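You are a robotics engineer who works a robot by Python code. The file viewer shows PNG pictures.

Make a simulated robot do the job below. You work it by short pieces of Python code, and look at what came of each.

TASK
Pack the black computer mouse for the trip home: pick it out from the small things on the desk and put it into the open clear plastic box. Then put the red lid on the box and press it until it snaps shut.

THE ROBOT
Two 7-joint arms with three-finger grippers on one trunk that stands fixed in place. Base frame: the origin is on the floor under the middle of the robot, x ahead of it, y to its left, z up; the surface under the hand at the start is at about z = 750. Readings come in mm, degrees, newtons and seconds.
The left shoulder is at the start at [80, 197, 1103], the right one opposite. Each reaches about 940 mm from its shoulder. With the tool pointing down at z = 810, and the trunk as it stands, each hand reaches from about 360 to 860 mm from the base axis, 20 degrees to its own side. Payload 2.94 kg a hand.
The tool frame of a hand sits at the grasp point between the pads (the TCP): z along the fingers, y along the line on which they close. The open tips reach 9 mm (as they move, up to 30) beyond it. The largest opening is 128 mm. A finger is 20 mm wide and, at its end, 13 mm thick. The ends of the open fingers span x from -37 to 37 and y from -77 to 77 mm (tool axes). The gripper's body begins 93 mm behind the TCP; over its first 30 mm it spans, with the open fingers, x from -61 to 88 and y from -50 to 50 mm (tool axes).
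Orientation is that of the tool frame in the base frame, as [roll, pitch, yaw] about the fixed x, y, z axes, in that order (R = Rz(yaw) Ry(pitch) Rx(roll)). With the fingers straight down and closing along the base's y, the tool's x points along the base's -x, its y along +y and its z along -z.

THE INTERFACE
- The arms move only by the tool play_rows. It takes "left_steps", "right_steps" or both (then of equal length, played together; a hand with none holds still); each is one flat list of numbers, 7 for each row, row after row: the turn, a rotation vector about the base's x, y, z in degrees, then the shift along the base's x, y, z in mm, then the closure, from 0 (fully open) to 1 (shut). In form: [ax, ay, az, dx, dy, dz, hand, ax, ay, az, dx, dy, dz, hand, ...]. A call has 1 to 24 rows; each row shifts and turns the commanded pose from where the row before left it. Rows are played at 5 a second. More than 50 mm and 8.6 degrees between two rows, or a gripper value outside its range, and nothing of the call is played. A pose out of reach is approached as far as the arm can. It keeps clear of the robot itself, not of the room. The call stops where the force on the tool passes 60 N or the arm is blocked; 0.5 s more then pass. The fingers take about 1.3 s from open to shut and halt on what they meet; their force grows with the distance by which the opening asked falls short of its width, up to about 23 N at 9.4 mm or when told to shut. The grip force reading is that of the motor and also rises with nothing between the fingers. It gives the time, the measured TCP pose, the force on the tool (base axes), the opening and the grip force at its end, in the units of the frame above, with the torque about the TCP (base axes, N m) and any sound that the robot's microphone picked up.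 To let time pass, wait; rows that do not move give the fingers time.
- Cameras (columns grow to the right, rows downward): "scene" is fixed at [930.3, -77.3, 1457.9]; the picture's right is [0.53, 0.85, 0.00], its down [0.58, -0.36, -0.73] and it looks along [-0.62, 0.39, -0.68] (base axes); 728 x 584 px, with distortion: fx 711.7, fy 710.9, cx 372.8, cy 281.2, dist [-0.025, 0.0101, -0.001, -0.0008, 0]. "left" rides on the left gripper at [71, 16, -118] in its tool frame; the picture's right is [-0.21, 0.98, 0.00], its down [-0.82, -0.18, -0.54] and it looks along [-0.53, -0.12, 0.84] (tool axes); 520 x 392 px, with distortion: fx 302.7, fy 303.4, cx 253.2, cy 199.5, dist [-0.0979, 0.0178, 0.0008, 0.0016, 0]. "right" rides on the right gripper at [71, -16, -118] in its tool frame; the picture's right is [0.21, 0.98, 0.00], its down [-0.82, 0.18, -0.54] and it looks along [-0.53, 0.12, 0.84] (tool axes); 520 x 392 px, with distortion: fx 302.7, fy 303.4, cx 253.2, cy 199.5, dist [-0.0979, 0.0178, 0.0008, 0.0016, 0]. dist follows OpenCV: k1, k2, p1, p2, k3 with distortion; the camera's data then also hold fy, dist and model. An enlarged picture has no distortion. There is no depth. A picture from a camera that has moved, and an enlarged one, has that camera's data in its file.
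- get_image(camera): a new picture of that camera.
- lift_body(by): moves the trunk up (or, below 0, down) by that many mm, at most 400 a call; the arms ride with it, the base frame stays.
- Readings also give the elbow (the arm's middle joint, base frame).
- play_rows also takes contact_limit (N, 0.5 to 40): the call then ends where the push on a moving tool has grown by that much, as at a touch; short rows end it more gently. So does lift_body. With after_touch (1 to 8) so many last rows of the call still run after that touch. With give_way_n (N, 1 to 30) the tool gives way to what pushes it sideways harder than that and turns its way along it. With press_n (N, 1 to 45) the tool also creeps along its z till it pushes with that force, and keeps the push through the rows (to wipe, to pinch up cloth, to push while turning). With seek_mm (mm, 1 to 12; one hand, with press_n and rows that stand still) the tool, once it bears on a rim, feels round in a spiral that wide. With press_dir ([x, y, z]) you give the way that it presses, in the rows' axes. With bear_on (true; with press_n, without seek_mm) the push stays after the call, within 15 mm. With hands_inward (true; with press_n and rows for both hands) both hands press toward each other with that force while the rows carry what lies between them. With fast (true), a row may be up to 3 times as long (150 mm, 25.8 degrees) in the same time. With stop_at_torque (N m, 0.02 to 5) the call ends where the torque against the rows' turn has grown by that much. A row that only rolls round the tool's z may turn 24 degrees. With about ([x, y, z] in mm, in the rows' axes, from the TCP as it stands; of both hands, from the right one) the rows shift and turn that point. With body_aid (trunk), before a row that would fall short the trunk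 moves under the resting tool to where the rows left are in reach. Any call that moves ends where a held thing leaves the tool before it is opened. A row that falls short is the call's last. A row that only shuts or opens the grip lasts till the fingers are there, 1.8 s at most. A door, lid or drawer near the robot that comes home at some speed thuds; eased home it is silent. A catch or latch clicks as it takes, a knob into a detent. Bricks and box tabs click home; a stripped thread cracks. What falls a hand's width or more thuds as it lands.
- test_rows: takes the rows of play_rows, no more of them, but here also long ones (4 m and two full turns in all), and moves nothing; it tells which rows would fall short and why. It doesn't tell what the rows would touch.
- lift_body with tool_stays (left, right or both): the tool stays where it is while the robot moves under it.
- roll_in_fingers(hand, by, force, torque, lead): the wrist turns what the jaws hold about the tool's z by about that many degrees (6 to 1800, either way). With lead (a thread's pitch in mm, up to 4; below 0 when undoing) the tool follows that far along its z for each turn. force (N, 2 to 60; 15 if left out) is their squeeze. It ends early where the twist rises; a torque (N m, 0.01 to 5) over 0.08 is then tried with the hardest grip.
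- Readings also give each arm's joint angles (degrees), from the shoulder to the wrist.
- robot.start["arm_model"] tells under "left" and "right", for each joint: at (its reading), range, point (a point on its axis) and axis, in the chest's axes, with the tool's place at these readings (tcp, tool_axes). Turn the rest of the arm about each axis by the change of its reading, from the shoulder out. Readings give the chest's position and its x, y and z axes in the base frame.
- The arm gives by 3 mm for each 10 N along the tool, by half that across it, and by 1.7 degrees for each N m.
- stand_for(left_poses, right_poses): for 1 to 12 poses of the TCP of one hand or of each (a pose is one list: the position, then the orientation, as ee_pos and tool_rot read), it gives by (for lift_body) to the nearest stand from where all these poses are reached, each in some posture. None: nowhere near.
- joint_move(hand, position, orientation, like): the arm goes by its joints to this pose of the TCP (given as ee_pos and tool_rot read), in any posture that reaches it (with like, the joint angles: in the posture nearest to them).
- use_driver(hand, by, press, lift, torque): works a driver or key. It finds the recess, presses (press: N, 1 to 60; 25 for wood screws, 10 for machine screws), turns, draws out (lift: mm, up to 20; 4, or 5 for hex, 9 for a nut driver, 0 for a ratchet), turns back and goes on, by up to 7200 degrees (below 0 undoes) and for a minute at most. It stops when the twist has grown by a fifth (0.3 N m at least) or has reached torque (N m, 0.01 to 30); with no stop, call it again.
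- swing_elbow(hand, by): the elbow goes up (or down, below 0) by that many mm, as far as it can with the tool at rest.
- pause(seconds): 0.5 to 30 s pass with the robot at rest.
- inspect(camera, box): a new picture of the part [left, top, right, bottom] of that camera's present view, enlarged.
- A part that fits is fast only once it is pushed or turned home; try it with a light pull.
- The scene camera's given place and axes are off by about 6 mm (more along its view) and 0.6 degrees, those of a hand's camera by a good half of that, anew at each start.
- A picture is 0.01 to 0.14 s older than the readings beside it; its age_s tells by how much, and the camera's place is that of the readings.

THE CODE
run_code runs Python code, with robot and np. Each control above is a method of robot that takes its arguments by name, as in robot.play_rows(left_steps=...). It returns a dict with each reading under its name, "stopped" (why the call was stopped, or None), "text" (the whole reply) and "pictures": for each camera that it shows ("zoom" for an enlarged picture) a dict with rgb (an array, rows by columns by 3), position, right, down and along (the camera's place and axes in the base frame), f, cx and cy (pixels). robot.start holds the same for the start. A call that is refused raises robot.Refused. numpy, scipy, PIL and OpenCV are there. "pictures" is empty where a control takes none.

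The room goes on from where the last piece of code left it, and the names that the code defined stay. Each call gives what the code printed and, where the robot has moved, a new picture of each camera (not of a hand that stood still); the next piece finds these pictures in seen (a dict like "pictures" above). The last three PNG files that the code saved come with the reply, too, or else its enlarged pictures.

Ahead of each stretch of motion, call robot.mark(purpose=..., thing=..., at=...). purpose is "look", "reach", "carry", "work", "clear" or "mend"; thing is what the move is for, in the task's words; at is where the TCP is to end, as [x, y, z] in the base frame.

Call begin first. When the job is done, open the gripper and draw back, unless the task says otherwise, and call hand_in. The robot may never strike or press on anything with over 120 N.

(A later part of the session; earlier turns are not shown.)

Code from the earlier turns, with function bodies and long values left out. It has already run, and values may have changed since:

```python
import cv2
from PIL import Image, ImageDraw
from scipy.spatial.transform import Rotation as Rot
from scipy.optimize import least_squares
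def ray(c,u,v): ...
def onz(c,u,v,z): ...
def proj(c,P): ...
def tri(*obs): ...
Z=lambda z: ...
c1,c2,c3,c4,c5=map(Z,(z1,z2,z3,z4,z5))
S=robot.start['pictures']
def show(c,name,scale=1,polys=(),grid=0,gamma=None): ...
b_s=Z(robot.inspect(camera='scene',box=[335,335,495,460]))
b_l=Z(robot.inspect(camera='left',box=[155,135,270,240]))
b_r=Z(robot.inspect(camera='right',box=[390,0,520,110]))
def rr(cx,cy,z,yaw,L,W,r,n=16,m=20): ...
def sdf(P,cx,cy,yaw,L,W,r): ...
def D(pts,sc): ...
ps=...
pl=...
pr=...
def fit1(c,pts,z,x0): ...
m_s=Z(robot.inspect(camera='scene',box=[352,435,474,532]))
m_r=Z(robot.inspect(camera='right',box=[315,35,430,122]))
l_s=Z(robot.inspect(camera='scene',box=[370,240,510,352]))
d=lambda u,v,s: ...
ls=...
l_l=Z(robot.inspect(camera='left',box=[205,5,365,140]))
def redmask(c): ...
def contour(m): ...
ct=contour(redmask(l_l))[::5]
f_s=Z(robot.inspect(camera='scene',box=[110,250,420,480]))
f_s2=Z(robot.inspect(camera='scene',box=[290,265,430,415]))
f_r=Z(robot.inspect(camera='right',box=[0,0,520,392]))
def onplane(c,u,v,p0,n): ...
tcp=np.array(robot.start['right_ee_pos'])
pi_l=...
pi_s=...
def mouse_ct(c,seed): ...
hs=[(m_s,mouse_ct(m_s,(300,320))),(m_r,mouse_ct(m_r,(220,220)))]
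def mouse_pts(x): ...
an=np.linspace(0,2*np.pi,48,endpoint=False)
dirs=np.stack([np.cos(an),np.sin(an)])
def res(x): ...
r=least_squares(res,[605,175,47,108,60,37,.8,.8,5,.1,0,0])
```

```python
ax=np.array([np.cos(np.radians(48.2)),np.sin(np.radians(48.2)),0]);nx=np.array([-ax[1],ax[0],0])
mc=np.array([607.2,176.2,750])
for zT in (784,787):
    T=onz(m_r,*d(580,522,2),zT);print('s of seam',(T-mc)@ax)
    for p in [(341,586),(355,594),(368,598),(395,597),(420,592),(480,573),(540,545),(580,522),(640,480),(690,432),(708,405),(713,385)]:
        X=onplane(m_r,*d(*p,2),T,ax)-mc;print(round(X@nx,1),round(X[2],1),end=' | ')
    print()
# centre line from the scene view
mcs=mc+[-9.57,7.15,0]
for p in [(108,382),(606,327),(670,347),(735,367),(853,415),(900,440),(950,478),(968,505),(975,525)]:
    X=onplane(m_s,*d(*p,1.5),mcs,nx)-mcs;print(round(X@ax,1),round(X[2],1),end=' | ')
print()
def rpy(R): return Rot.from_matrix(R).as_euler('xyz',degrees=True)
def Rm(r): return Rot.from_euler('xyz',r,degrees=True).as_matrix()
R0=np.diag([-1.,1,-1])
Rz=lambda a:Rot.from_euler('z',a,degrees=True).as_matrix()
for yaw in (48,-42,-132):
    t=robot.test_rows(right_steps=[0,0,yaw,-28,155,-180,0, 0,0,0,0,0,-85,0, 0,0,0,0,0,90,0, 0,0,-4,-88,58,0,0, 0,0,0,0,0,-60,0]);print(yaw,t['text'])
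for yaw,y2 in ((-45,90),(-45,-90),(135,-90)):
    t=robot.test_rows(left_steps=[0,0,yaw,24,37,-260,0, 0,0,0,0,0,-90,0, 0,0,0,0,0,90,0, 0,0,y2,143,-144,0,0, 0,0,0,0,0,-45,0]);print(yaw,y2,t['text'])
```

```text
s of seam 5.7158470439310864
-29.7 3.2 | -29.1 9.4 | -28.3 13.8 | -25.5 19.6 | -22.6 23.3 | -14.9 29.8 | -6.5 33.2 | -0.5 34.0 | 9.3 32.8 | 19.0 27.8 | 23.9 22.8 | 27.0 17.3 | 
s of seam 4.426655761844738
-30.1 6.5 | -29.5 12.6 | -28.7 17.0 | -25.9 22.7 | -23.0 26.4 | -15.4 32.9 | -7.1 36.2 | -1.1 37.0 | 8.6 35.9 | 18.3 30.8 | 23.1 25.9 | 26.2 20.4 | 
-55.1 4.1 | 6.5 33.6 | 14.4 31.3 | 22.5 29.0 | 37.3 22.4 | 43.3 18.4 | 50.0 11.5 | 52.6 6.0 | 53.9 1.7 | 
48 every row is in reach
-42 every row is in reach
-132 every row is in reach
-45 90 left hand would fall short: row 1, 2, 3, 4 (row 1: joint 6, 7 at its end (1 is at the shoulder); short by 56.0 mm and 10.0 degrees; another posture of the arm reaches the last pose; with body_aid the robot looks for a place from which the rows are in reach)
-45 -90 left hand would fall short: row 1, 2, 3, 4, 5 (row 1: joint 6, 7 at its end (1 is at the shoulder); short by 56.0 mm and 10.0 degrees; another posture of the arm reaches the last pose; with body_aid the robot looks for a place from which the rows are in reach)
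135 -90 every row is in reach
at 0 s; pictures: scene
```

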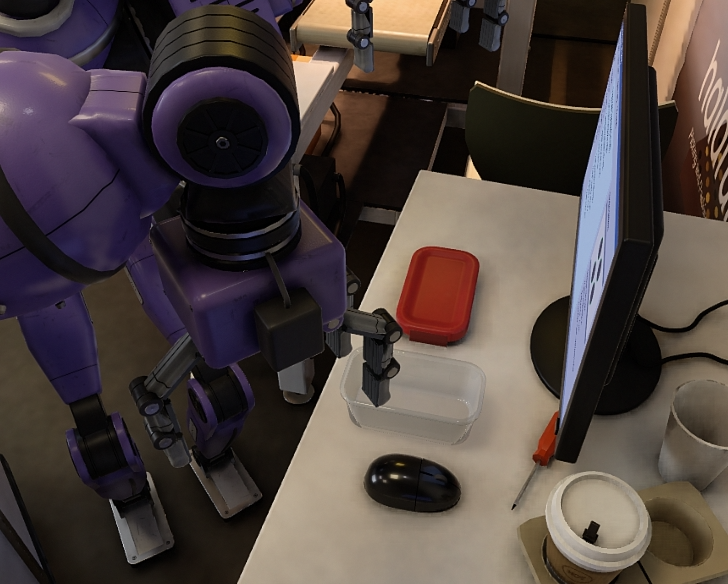

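```python
fr1=Z(robot.inspect(camera='right',box=[60,130,160,220]))
fr2=Z(robot.inspect(camera='right',box=[370,138,470,228]))
fr3=Z(robot.inspect(camera='right',box=[325,222,425,312]))
fl1=Z(robot.inspect(camera='left',box=[60,182,160,272]))
fl2=Z(robot.inspect(camera='left',box=[380,60,480,150]))
fl3=Z(robot.inspect(camera='left',box=[370,178,470,268]))
def montage(cs,name,scale=1,**k):
    ims=[]
    for c in cs: show(c,'/tmp/_t.jpg',scale,**k);ims.append(np.array(Image.open('/tmp/_t.jpg')))
    Image.fromarray(np.hstack(ims)).save(name)
montage([fr1,fr2,fr3],'a.png',grid=50,gamma=.6);montage([fl1,fl2,fl3],'b.png',grid=50,gamma=.6)
n=np.array([-.701,.713,0]);a_=np.array([.713,.701,0]);bc=np.array([524.3,229.6,0])
for p,z in (((640,400),752),((672,400),756),((903,400),808),((888,400),803),((936,400),808),((377,400),808),((318,400),806)): print(p,z,(onz(b_r,*d(*p,2),z)-bc)@n)
print('monitor foot',[(onz(c3,*p,757)-[372,379,0])@a_ for p in [(350,388),(400,335),(440,314),(500,303)]])
```

```text
(640, 400) 752 31.22190239213218
(672, 400) 756 34.53973024286937
(903, 400) 808 40.60860474394176
(888, 400) 803 41.541203746947595
(936, 400) 808 45.48525152656934
(377, 400) 808 -37.1585803300928
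(318, 400) 806 -45.10098862447168
monitor foot [np.float64(132.37122671756134), np.float64(135.69464281850588), np.float64(148.17739465854748), np.float64(176.12174339135728)]
at 0 s; pictures: a.png, b.png
```

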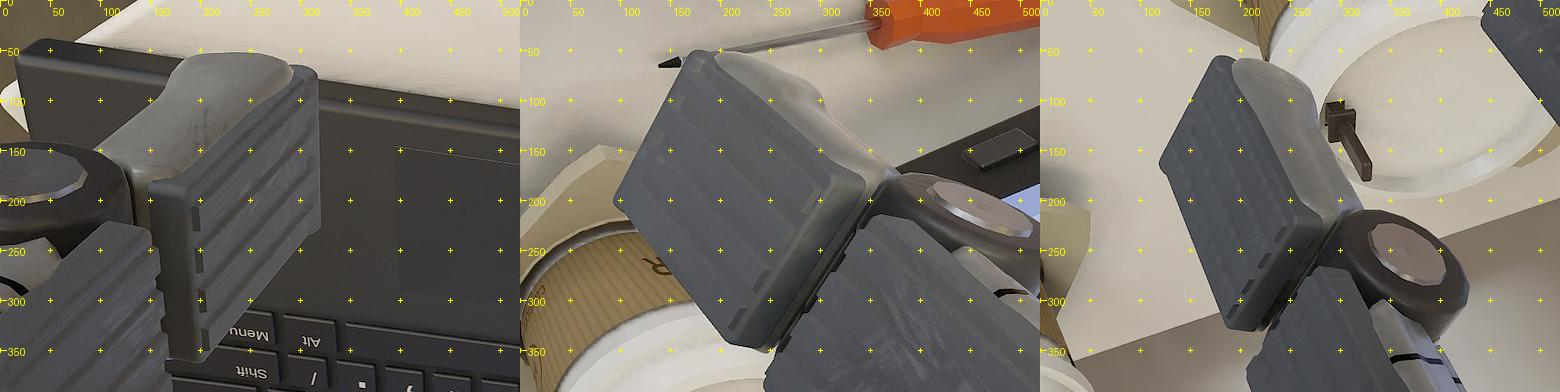

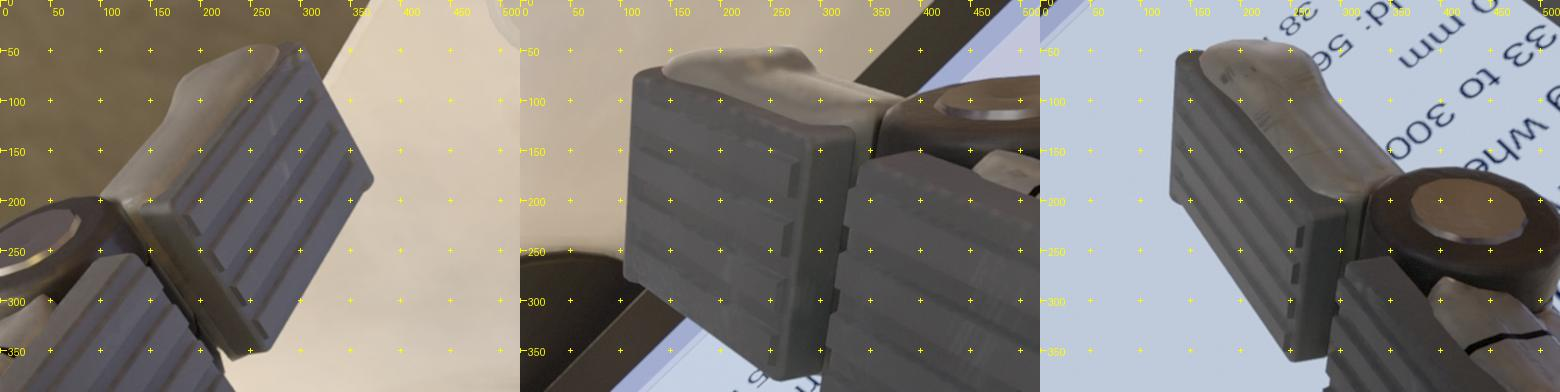

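```python
def pose(r,h): return np.array(r[h+'_ee_pos']),Rm(r[h+'_tool_rot'])
def corr(c,R,x):
    # x: shift (tool axes, mm) and small turn (tool axes, deg) of the camera
    Q=Rot.from_rotvec(R@np.radians(x[3:6])).as_matrix();o=dict(c)
    o['position']=c['position']+R@x[:3]
    for k in ('right','down','along'): o[k]=Q@c[k]
    return o
tips={'right':[(fr1,(318,68),(10,-64,9)),(fr1,(321,230),(-10,-64,9)),(fr2,(170,53),(37,64,9)),(fr2,(93,200),(17,64,9)),(fr3,(175,57),(-17,64,9)),(fr3,(118,162),(-37,64,9))],
'left':[(fl1,(296,42),(10,-64,9)),(fl1,(375,181),(-10,-64,9)),(fl2,(113,72),(37,64,9)),(fl2,(103,278),(17,64,9)),(fl3,(136,52),(-17,64,9)),(fl3,(129,198),(-37,64,9))]}
def tipres(h,x):
    p,R=pose(robot.start,h);o=[]
    for c,uv,P in tips[h]:
        q,dd=ray(corr(c,R,x),*uv);v=p+R@np.array(P)-q;o.append(v-dd*(v@dd))
    return np.concatenate(o)
cal={}
for h in tips:
    r=least_squares(lambda x:np.r_[tipres(h,x)/.4,x[:3]/3,x[3:]/.3],np.zeros(6));cal[h]=r.x;print(h,[round(float(v),2) for v in r.x],tipres(h,r.x))
print(onz(corr(m_r,R0,cal['right']),*d(580,522,2),784),onz(corr(b_l,R0,cal['left']),*d(432,690,2),784))
print('tip',tri((corr(c4,R0,cal['left']),350,358),(corr(c5,R0,cal['right']),189,372)))
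```

```text
right [4.91, -0.22, -1.14, -0.1, 0.03, -0.06] [ 0.3  0.1  0.1 -0.3 -0.  -0.2 -0.6  0.1 -0.1  0.3 -0.1  0.1  0.  -0.1
 -0.   0.2  0.   0.2]
left [-2.31, -1.57, 7.17, 0.09, -0.01, -0.25] [ 0.2  0.2 -0.1  0.1 -0.1  0.1 -0.1 -0.1 -0.1 -0.2 -0.  -0.1  0.4 -0.1
  0.2 -0.2  0.  -0.1]
[606.3 181.2 784. ] [603.1 183.6 784. ]
tip (array([685.8, 249.9, 755.2]), [0.6, 0.6])
at 0 s; pictures: none, as the robot has not moved
```

```python
last=robot.start
def brief(r,h):
    print(h,'t',r['time'],'pos',r[h+'_ee_pos'],'rot',r[h+'_tool_rot'],'F',r[h+'_ft_force'],'M',r[h+'_moment'],'w',r[h+'_gripper_width'],'gf',r[h+'_finger_force'],'stopped',r['stopped'])
    for l in r['text'].split('\n'):
        if not l.startswith(('time','left_','right_','trunk','chest')): print('  ',l)
state={h:pose(robot.start,h) for h in ('left','right')}
def upd(r):
    global last
    last=r
    for h in state:
        if h+'_ee_pos' in r: state[h]=pose(r,h)
def seg(p0,Ra,p1,Rb,g0,g1,n=None,v=40,w=8,ease=True):
    dp=np.array(p1,float)-p0;rv=np.degrees(Rot.from_matrix(Rb@Ra.T).as_rotvec())
    if n is None: n=max(1,int(np.ceil(max(np.linalg.norm(dp)/v,np.linalg.norm(rv)/w)))+(1 if ease else 0))
    wt=np.ones(n)
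    if ease and n>2: wt[0]=wt[-1]=.5
    wt/=wt.sum();s=np.cumsum(wt)
    return [[*(rv*k),*(dp*k),g0+(g1-g0)*min(t,1)] for k,t in zip(wt,s)]
def play(h,rows,**k):
    r=robot.play_rows(**{h+'_steps':[float(x) for row in rows for x in row]},**k);upd(r);brief(r,h);return r
def cam(h,box=None):
    if box is None: c=robot.get_image(camera=h)['pictures'][h]
    else: c=Z(robot.inspect(camera=h,box=[int(b) for b in box]))
    return corr(c,state[h][1] if h in state else np.eye(3),cal[h]) if h in cal else c
Rm_=Rz(-41.8)@R0
tgt=[600.5,174.2,850]
robot.mark(purpose='reach',thing='black computer mouse',at=[600.5,174.2,774])
r=play('right',seg(*state['right'],tgt,Rm_,0,0.06,n=8))
print(r['right_joint angles'],r['right_elbow'])
```

```text
right t 2.1 pos [598.6, 176.3, 851.6] rot [-180.0, 0.1, 138.1] F [0.5, 0.1, -0.5] M [0.01, 0.05, -0.01] w 121.0 gf 0.0 stopped None
   right joints allow a turn about the tool's z of: [230.0, -100.0]
[120.8, 23.4, -74.1, 72.6, -93.3, 90.5, -62.9] [484.7, -141.5, 1089.0]
at 2 s; pictures: scene, right
```

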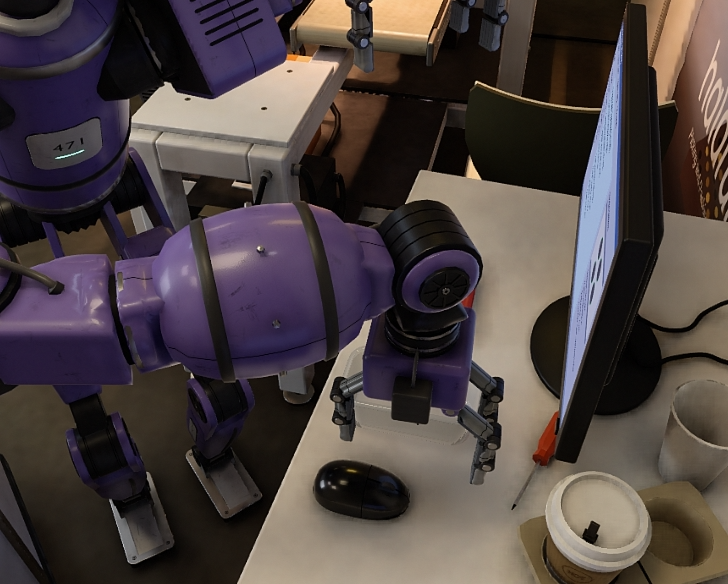

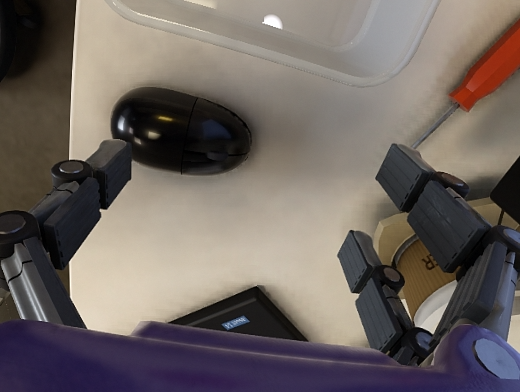

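```python
m_r2=cam('right',[100,70,265,190])
m_s2=cam('scene',[300,440,422,537])
b_r2=cam('right',[90,0,450,130])
montage([m_r2],'a.png',2,grid=50,gamma=.6);show(m_s2,'b.png',1.5,grid=50,gamma=.6);show(b_r2,'c.png',2,grid=50)
hs=[(m_s2,mouse_ct(m_s2,(300,320))),(m_r2,mouse_ct(m_r2,(220,250)))]
r_=least_squares(res,[575,128,48,108,61,37,.84,.94,-2,.3,-5,7]);print([round(float(v),2) for v in r_.x],np.std(r_.fun))
print(last['text'])
```

```text
[573.16, 128.15, 55.35, 111.66, 55.04, 35.26, 1.03, 2.6, 26.87, 42.97, 8.57, -6.64] 13.904246636516895
time: 2.1
left_ee_pos: [348.4, 341.7, 1121.7]
left_tool_rot: [180.0, 0.1, 180.0]
left_ft_force: [1.1, 0.3, 0.8]
left_moment: [0.01, -0.01, -0.03]
left_gripper_width: 128.1
left_finger_force: 0.2
left_joint angles: [-38.0, 101.5, 112.2, 121.3, -55.7, 115.1, -132.0]
left_elbow: [129.2, 547.4, 1201.1]
right_ee_pos: [598.6, 176.3, 851.6]
right_tool_rot: [-180.0, 0.1, 138.1]
right_ft_force: [0.5, 0.1, -0.5]
right_moment: [0.01, 0.05, -0.01]
right_gripper_width: 121.0
right_finger_force: 0.0
right_joint angles: [120.8, 23.4, -74.1, 72.6, -93.3, 90.5, -62.9]
right_elbow: [484.7, -141.5, 1089.0]
right joints allow a turn about the tool's z of: [230.0, -100.0]
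trunk travel left (down, up): [-305.0, 242.0]
chest position: [72.6, -0.2, 1102.9]
chest axes: [[0.8265, 0.0002, -0.5629], [-0.0001, 1.0, 0.0002], [0.5629, -0.0001, 0.8265]]
at 2 s; pictures: a.png, b.png, c.png
```

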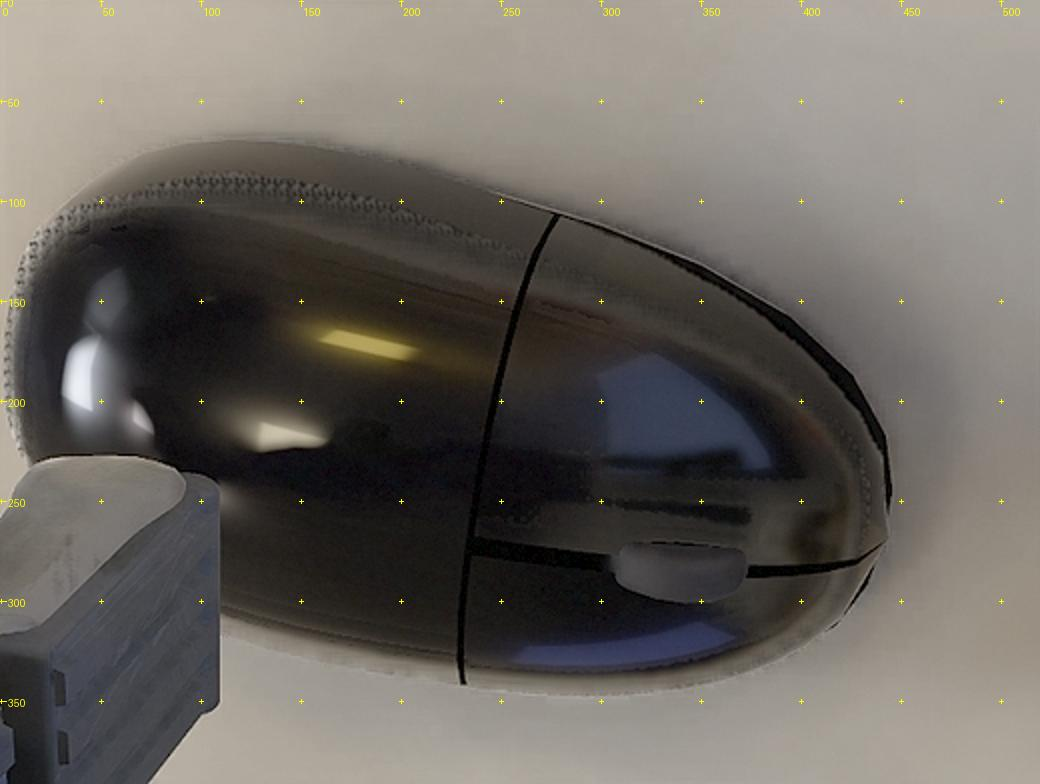

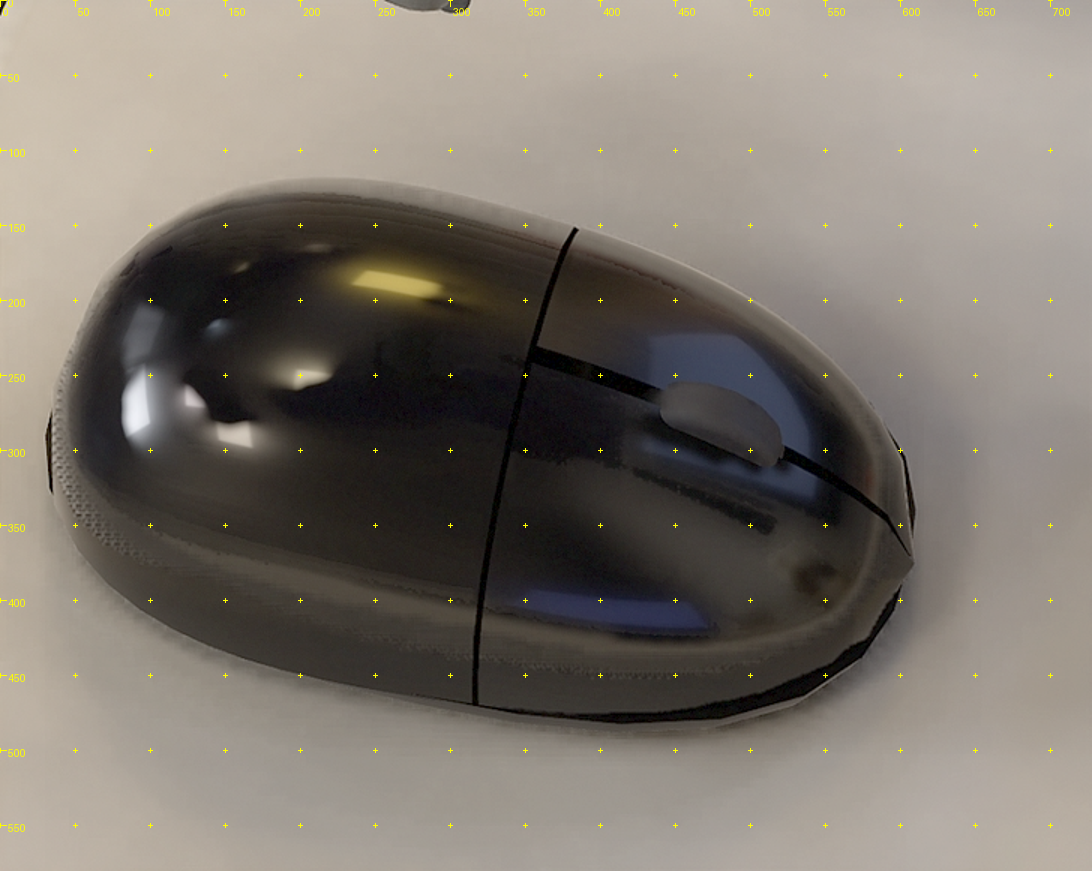

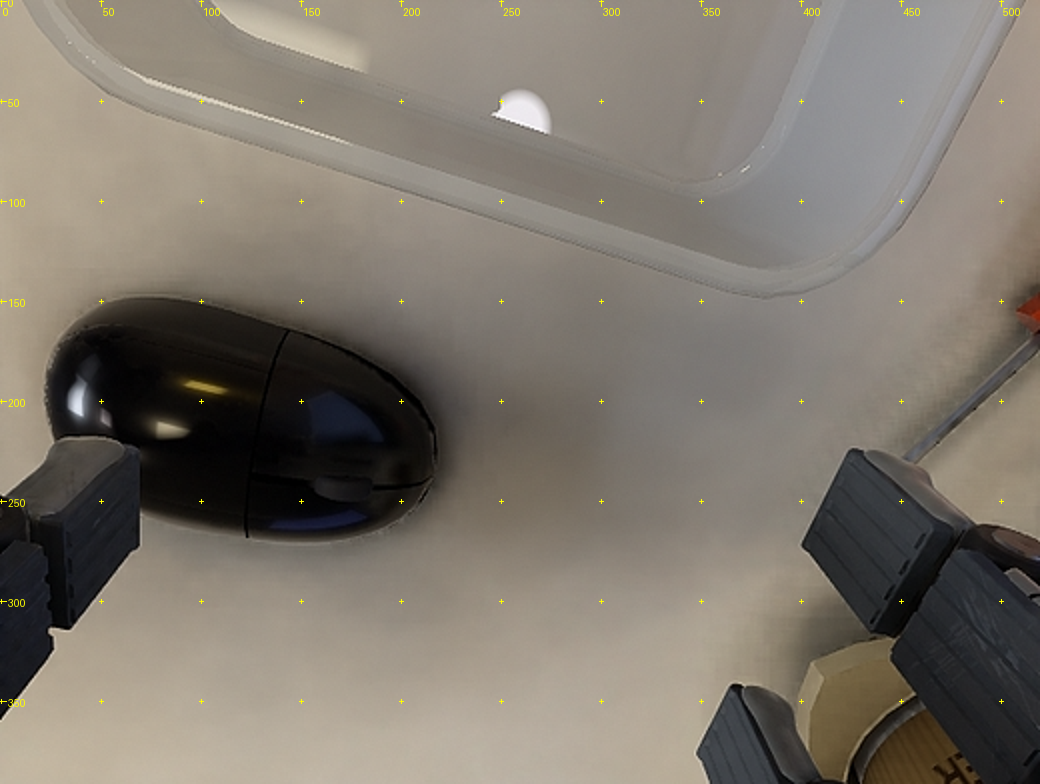

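```python
pr2=D([(18,2),(45,42),(108,93),(160,116),(400,189),(640,262),(740,293),(775,297),(815,292),(860,266),(903,226),(960,125),(1022,5)],2)
B_l=corr(b_l,R0,cal['left']);B_r=corr(b_r,R0,cal['right'])
def rimres(x,views):
    return np.concatenate([sdf(np.array([onz(c,u,v,x[6]) for u,v in p]),*x[:6]) for c,p in views])
rb=least_squares(rimres,[515,235,44.5,165,93,28,809],args=([(B_l,pl),(B_r,pr),(b_r2,pr2)],));print('box',rb.x,np.std(rb.fun))
box=rb.x
I=np.eye(3)
def pd_(c,uv,P):
    q,dd=ray(c,*uv);v=np.array(P)-q;return v-dd*(v@dd)
Told,e=tri((corr(m_r,R0,cal['right']),*d(580,522,2)),(B_l,*d(432,690,2)));print(Told,e)
def sres(x):
    return np.r_[rimres(box,[(corr(b_s,I,x),ps)]),pd_(corr(c2,I,x),(630,521),[685.8,249.9,755.2]),pd_(corr(m_s,I,x),d(606,327,1.5),Told),
      pd_(corr(f_s2,I,x),d(637,824,1.5),tcp+[37,64,-9]),pd_(corr(f_s2,I,x),d(555,718,1.5),tcp+[17,64,-9]),pd_(corr(f_s2,I,x),d(421,542,1.5),tcp+[-17,64,-9]),pd_(corr(f_s2,I,x),d(345,445,1.5),tcp+[-37,64,-9]),x[:3]/6,x[3:]/.6]
rs=least_squares(sres,np.zeros(6));print(rs.x,rs.fun);cal['scene']=rs.x
Ms2=corr(m_s2,I,cal['scene'])
Tn=tri((Ms2,*d(533,353,1.5)),(m_r2,*d(471,546,2)));Nn=tri((Ms2,*d(912,560,1.5)),(m_r2,*d(886,540,2)));print(Tn,Nn)
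print('old T',tri((corr(m_r,R0,cal['right']),*d(580,522,2)),(corr(m_s,I,cal['scene']),*d(606,327,1.5))))
for z in (754,756,758):
    A=onz(Ms2,*d(475,705,1.5),z);B=onz(m_r2,*d(559,214,2),z);print(A,B,(A+B)/2,np.linalg.norm(A-B),np.degrees(np.arctan2(*(B-A)[[1,0]]))-90)
    A=onz(Ms2,*d(912,560,1.5),z);B=onz(m_r2,*d(886,540,2),z);print('  nose',A,B)
# desk edge from several views
cr=corr(seen['right'],state['right'][1],cal['right'])
for z in (748,752,756):
    print(z,[[round(float(onz(c,*p,z)@np.array([.749,.6625,0])),1) for p in pts] for c,pts in ((corr(S['scene'],I,cal['scene']),[(421,171),(240,580)]),(corr(S['left'],R0,cal['left']),[(243,0),(125,197)]),(corr(S['right'],R0,cal['right']),[(276,0),(75,135)]),(cr,[(76,5),(70,140)]))])
```

```text
box [517.3 233.6  45.  165.   92.5  26.7 802.9] 0.615538553757097
[606.3 182.5 780.4] [0.6, 0.6]
[ 1.6 -4.2 -3.8 -0.  -0.3  0.1] [-0.6 -0.4 -0.  -0.1  0.1 -0.3  1.   0.6  0.4  0.2 -0.4 -0.5 -0.2 -0.4
  0.   0.   0.6  0.5  0.6  0.4  0.1  0.3  0.2 -0.  -0.6 -0.1  0.2  0.1
 -0.2 -0.1 -0.2 -0.2  0.1  0.1 -0.2 -0.2  0.4  0.  -0.3  0.3 -0.7 -0.6
 -0.  -0.4  0.2]
(array([580. , 122.6, 779.1]), [0.2, 0.2]) (array([613. , 156.1, 749.1]), [0.3, 0.3])
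old T (array([606.8, 182.8, 780.2]), [0.2, 0.2])
[603.7 100.2 754. ] [557.7 145.  754. ] [580.7 122.6 754. ] 64.26736117034268 45.801962384562785
  nose [615.4 154.7 754. ] [611.1 157.2 754. ]
[604.7  99.6 756. ] [557.4 145.6 756. ] [581.1 122.6 756. ] 65.90698902757504 45.78125348483627
  nose [616.3 154.1 756. ] [610.4 157.7 756. ]
[605.6  99.1 758. ] [557.2 146.2 758. ] [581.4 122.7 758. ] 67.54662507675354 45.7615499639881
  nose [617.2 153.4 758. ] [609.7 158.2 758. ]
748 [[432.4, 429.2], [425.4, 427.6], [423.2, 426.3], [428.5, 429.1]]
752 [[433.6, 430.5], [425.6, 427.7], [423.1, 426.3], [430.6, 431.1]]
756 [[434.8, 431.7], [425.8, 427.9], [423.1, 426.2], [432.6, 433.2]]
at 2 s; pictures: none, as the robot has not moved
```

```python
g=robot.get_image(camera='right');print(g['text'],g.keys());print(g['pictures']['right']['position'],seen['right']['position'])
p,R=state['right'];print(R.T@(seen['right']['position']-p),R0.T@(S['right']['position']-tcp))
```

```text
taken dict_keys(['stopped', 'text', 'taken', 'pictures'])
[537.6 210.9 968.3] [537.8 210.9 968.3]
[  68.2  -14.9 -116.8] [  70.4  -15.4 -119.3]
at 2 s; pictures: none, as the robot has not moved
```

```python
CM=lambda c:np.stack([c['right'],c['down'],c['along']],1)
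off={'right':np.array([71,-16,-118.]),'left':np.array([71,16,-118.])}
Rct={h:pose(robot.start,h)[1].T@CM(S[h]) for h in off}
def campose(h,c=None):
    if c is None: c=robot.get_image(camera=h)['pictures'][h]
    R=Rot.from_matrix(CM(c)@Rct[h].T).as_matrix();return c['position']-R@off[h],R
for h in off:
    p,R=campose(h,S[h]);dlt=p-pose(robot.start,h)[0];cal[h][:3]+=R.T@dlt;print(h,dlt,cal[h])
cal['scene'][:3]+=[.8,.5,1.1];box[[0,1,6]]+=[.8,.5,1.1]
def sync(h):
    state[h]=campose(h);print(h,'cam-tcp',state[h][0],rpy(state[h][1]))
sync('right')
Rm_=Rz(45.7-90)@R0;G=np.array([573.7,116.0,0])
robot.mark(purpose='reach',thing='black computer mouse',at=[573.7,116,772])
p,R=state['right']
rows=seg(p,R,G+[3,7,828],Rm_,.06,.06,n=3,ease=False)+seg(G+[3,7,828],Rm_,G+[0,0,818],Rm_,.06,.06,n=1)+seg(G+[0,0,818],Rm_,G+[0,0,777],Rm_,.06,.06,n=4)
r=play('right',rows);sync('right')
```

```text
right [0.6 0.8 1.3] [ 4.3  0.6 -2.5 -0.1  0.  -0.1]
left [1.5 0.3 0.4] [-3.8 -1.3  6.8  0.1 -0.  -0.2]
right cam-tcp [601.  175.1 850.3] [-179.8    0.1  138.2]
right t 4.5 pos [572.0, 116.1, 777.5] rot [180.0, -0.2, 135.6] F [-0.3, -0.2, 0.5] M [-0.03, -0.01, 0.01] w 121.0 gf 0.0 stopped None
   right joints allow a turn about the tool's z of: [230.0, -110.0]
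right cam-tcp [573.4 116.4 776.9] [179.8  -0.4 135.6]
at 4 s; pictures: scene, right
```

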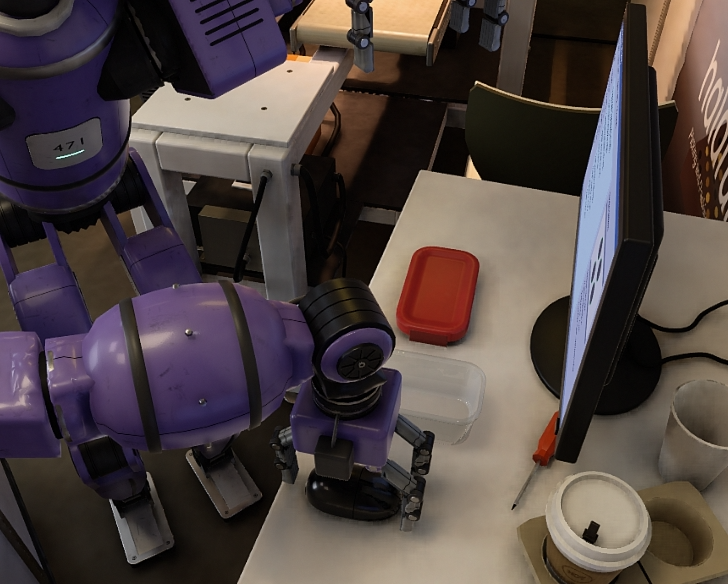

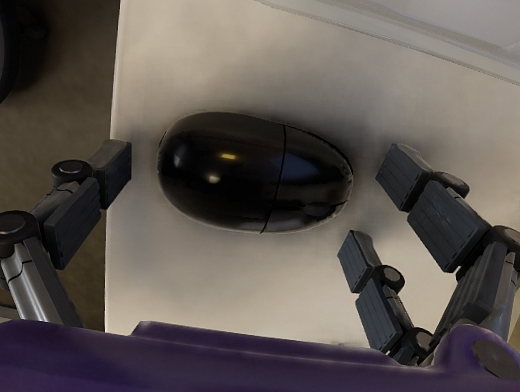

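```python
m_r3=cam('right',[100,80,420,290])
m_s3=cam('scene',[275,425,435,545])
show(m_r3,'a.png',2,grid=50,gamma=.55);show(m_s3,'b.png',1.5,grid=50,gamma=.55)
```

```text
at 4 s; pictures: a.png, b.png
```

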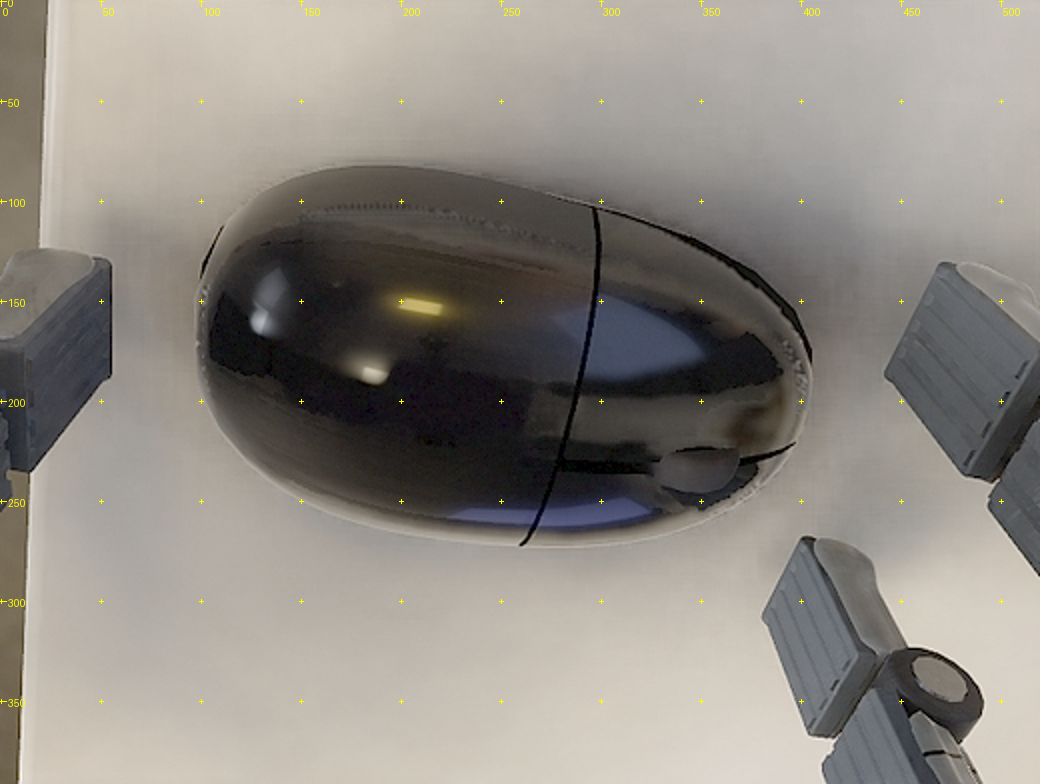

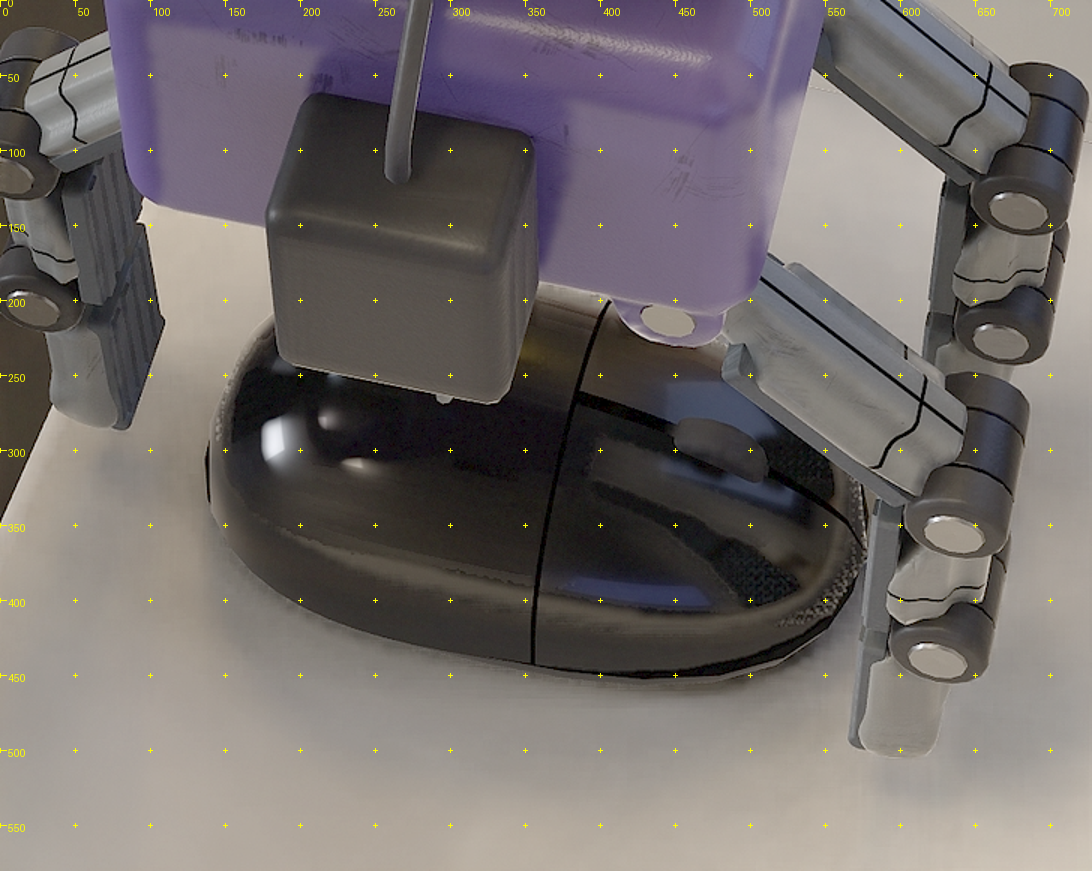

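```python
p,R=state['right']
T3,e=tri((m_s3,*d(578,396,1.5)),(m_r3,*d(559,465,2)));print(T3,e,R.T@(T3-p))
W3,e=tri((m_s3,*d(767,472,1.5)),(m_r3,*d(739,462,2)));print(W3,e,R.T@(W3-p))
for z in (750,752):
    A=onz(m_s3,*d(533,664,1.5),z);B=onz(m_r3,*d(595,208,2),z);print(A,B,(A+B)/2,np.linalg.norm(A-B),np.degrees(np.arctan2(*(B-A)[[1,0]]))-90)
for a,b in (((165,320),(111,260)),((133,428),(111,377)),((849,742),(762,617))):
    X,e=tri((m_s3,*d(*a,1.5)),(m_r3,*d(*b,2)));print('tip',R.T@(X-p),e)
for z in (744,748): print(z,[round(float(onz(m_r3,*d(*q,2),z)@np.array([.749,.6625,0])),1) for q in [(46,5),(20,775)]])
```

```text
[581.2 123.3 780.5] [0.0, 0.0] [-0.7 10.4 -3.5]
[602.8 145.2 769.7] [0.3, 0.3] [-0.9 41.2  7.4]
[602.  102.1 750. ] [559.8 144.4 750. ] [580.9 123.3 750. ] 59.78057959310579 44.993078111550744
[603.  101.6 752. ] [559.1 144.6 752. ] [581.  123.1 752. ] 61.42087667396012 45.60637894116036
tip [  9.1 -61.5  15.1] [0.1, 0.1]
tip [-11.2 -61.   14.3] [0.4, 0.4]
tip [-38.7  61.7  14.7] [0.2, 0.2]
744 [426.9, 427.3]
748 [428.4, 428.8]
at 4 s; pictures: none, as the robot has not moved
```

```python
robot.mark(purpose='reach',thing='black computer mouse',at=[574,116,772])
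r=play('right',[[0,0,0,.5,-.5,-5,.1],[0,0,0,0,0,0,.2],[0,0,0,0,0,0,.28],[0,0,0,0,0,0,.28],[0,0,0,0,0,0,.28]]);sync('right')
```

```text
right t 6.0 pos [571.5, 115.3, 772.6] rot [180.0, -0.2, 135.6] F [-0.4, 0.1, 1.6] M [0.0, 0.0, -0.01] w 101.0 gf 19.4 stopped None
   right joints allow a turn about the tool's z of: [230.0, -110.0]
right cam-tcp [572.6 115.3 772.4] [179.7  -0.4 135.6]
at 6 s; pictures: scene, right
```

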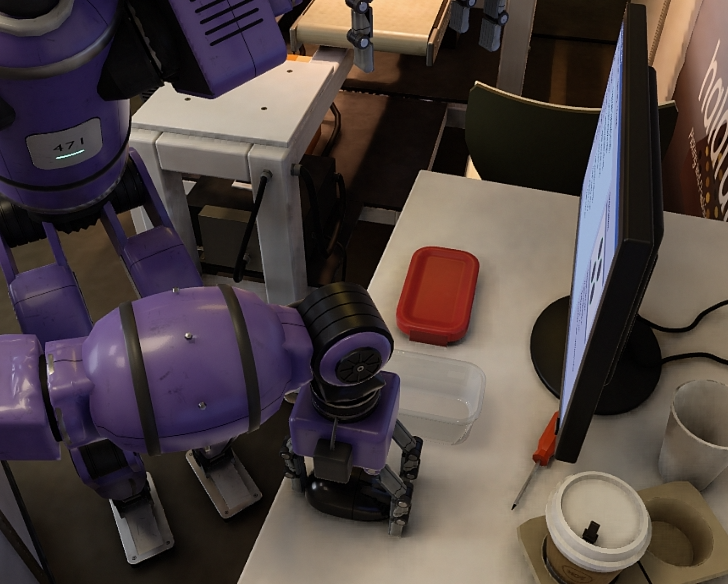

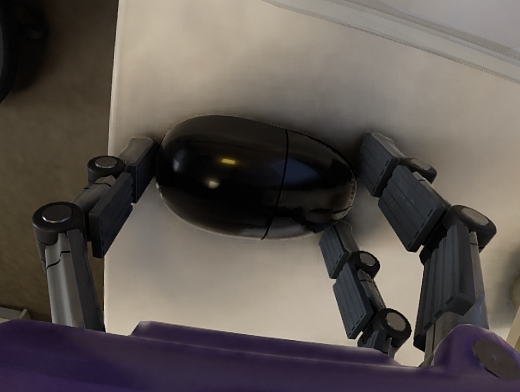

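```python
m_r4=cam('right',[100,80,420,290])
m_s4=cam('scene',[275,425,435,545])
show(m_r4,'a.png',2,grid=50,gamma=.5);show(m_s4,'b.png',1.5,grid=50,gamma=.55)
```

```text
at 6 s; pictures: a.png, b.png
```

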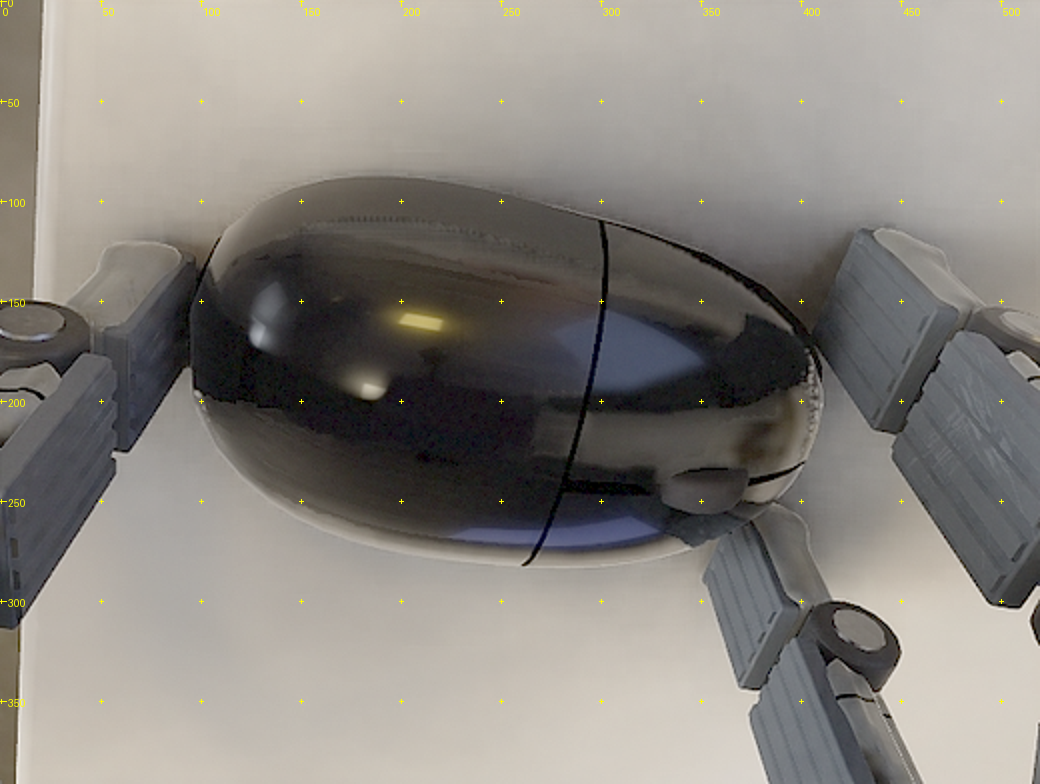

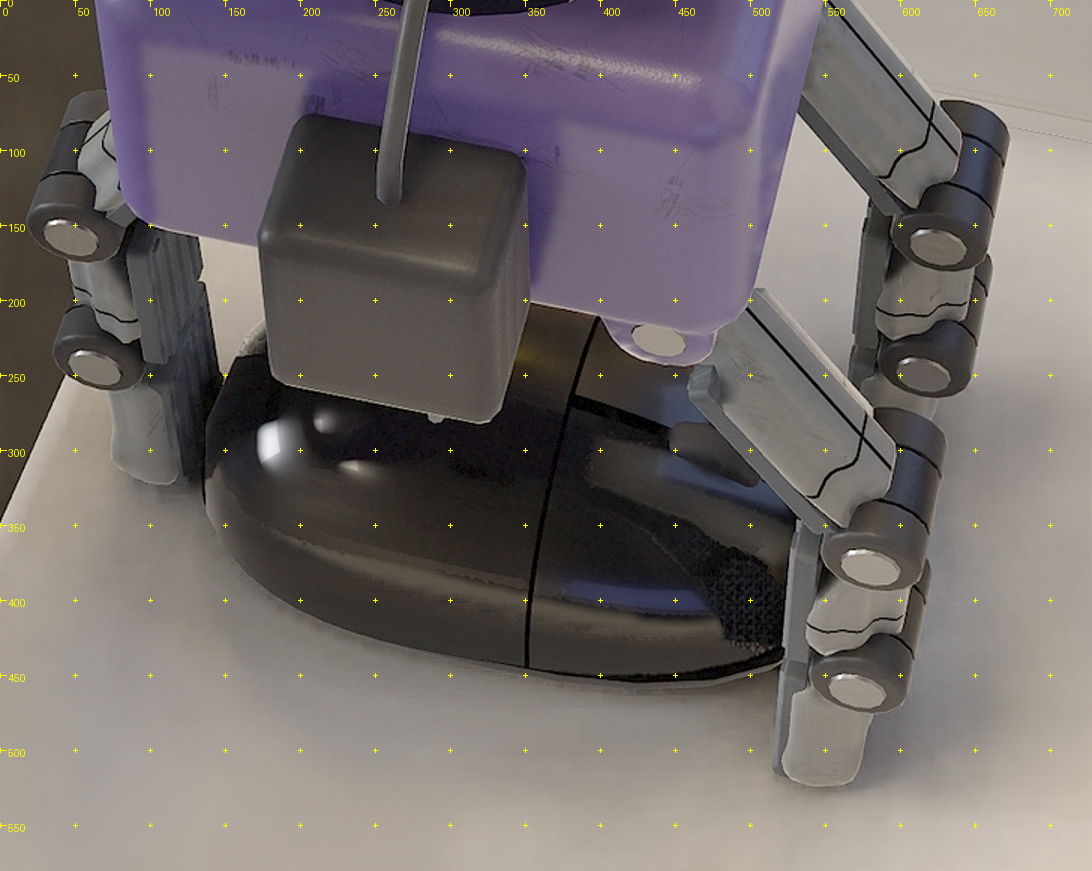

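```python
def path(p0,Ra,pts,Rb,g0,g1,n,rot_win=(0,1),g_win=(0,1)):
    # smooth Bezier-rounded polyline with eased speed
    P=[np.array(p0,float)]+[np.array(q,float) for q in pts];dense=[P[0]]
    for i in range(1,len(P)-1):
        a,b,c=P[i-1],P[i],P[i+1];k=min(30,np.linalg.norm(a-b)*.5,np.linalg.norm(c-b)*.5)
        u=b+(a-b)/np.linalg.norm(a-b)*k;w=b+(c-b)/np.linalg.norm(c-b)*k
        dense+=[(1-t)**2*u+2*t*(1-t)*b+t*t*w for t in np.linspace(0,1,12)]
    dense.append(P[-1]);dense=np.array(dense);s=np.r_[0,np.cumsum(np.linalg.norm(np.diff(dense,axis=0),axis=1))]
    wt=np.minimum(1,np.minimum(np.arange(n)+1,n-np.arange(n))/3);f=np.r_[0,np.cumsum(wt)/wt.sum()]
    Q=np.stack([np.interp(f*s[-1],s,dense[:,k]) for k in range(3)],1)
    rv=np.degrees(Rot.from_matrix(Rb@Ra.T).as_rotvec())
    fr=np.clip((f-rot_win[0])/(rot_win[1]-rot_win[0]),0,1);fg=np.clip((f-g_win[0])/(g_win[1]-g_win[0]),0,1)
    return [[*(rv*(fr[i+1]-fr[i])),*(Q[i+1]-Q[i]),g0+(g1-g0)*fg[i+1]] for i in range(n)]
ba=np.array([np.cos(np.radians(44.8)),np.sin(np.radians(44.8)),0]);bn=np.array([-ba[1],ba[0],0])
BC=np.array([box[0],box[1],0]);Rb_=Rz(44.8-90)@R0
tg=BC-5.5*ba
p,R=state['right']
robot.mark(purpose='carry',thing='black computer mouse',at=[float(tg[0]),float(tg[1]),803])
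r=play('right',path(p,R,[[p[0],p[1],852],tg+[0,0,852],tg+[0,0,834]],Rb_,.28,.28,14));sync('right')
```

```text
right t 9.3 pos [515.2, 230.1, 832.6] rot [179.9, 0.3, 135.0] F [-0.5, 0.7, -1.2] M [0.0, -0.01, 0.01] w 101.0 gf 19.0 stopped None
   right joints allow a turn about the tool's z of: [220.0, -40.0]
right cam-tcp [516.8 231.1 832.4] [179.8   0.2 135. ]
at 9 s; pictures: scene, right
```

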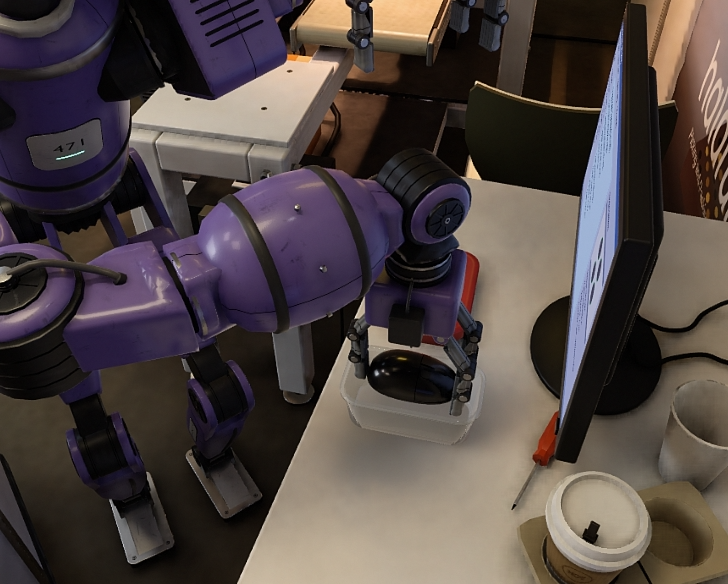

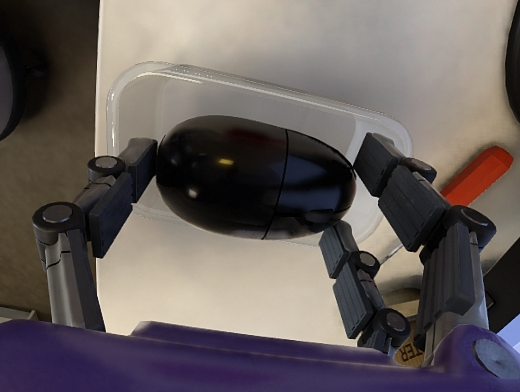

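```python
b_r5=cam('right',[95,45,425,290]);b_s5=cam('scene',[335,335,495,460])
b_r6=cam('right',[310,85,430,180])
O=rr(box[0],box[1],box[6],*box[2:6]);In=rr(box[0],box[1],box[6],box[2],155,80,22)
show(b_r5,'a.png',2.5,polys=[(O,'lime'),(In,'red')]);show(b_s5,'b.png',1.5,polys=[(O,'lime'),(In,'red')]);show(b_r6,'c.png',2,grid=50)
```

```text
at 9 s; pictures: a.png, b.png, c.png
```

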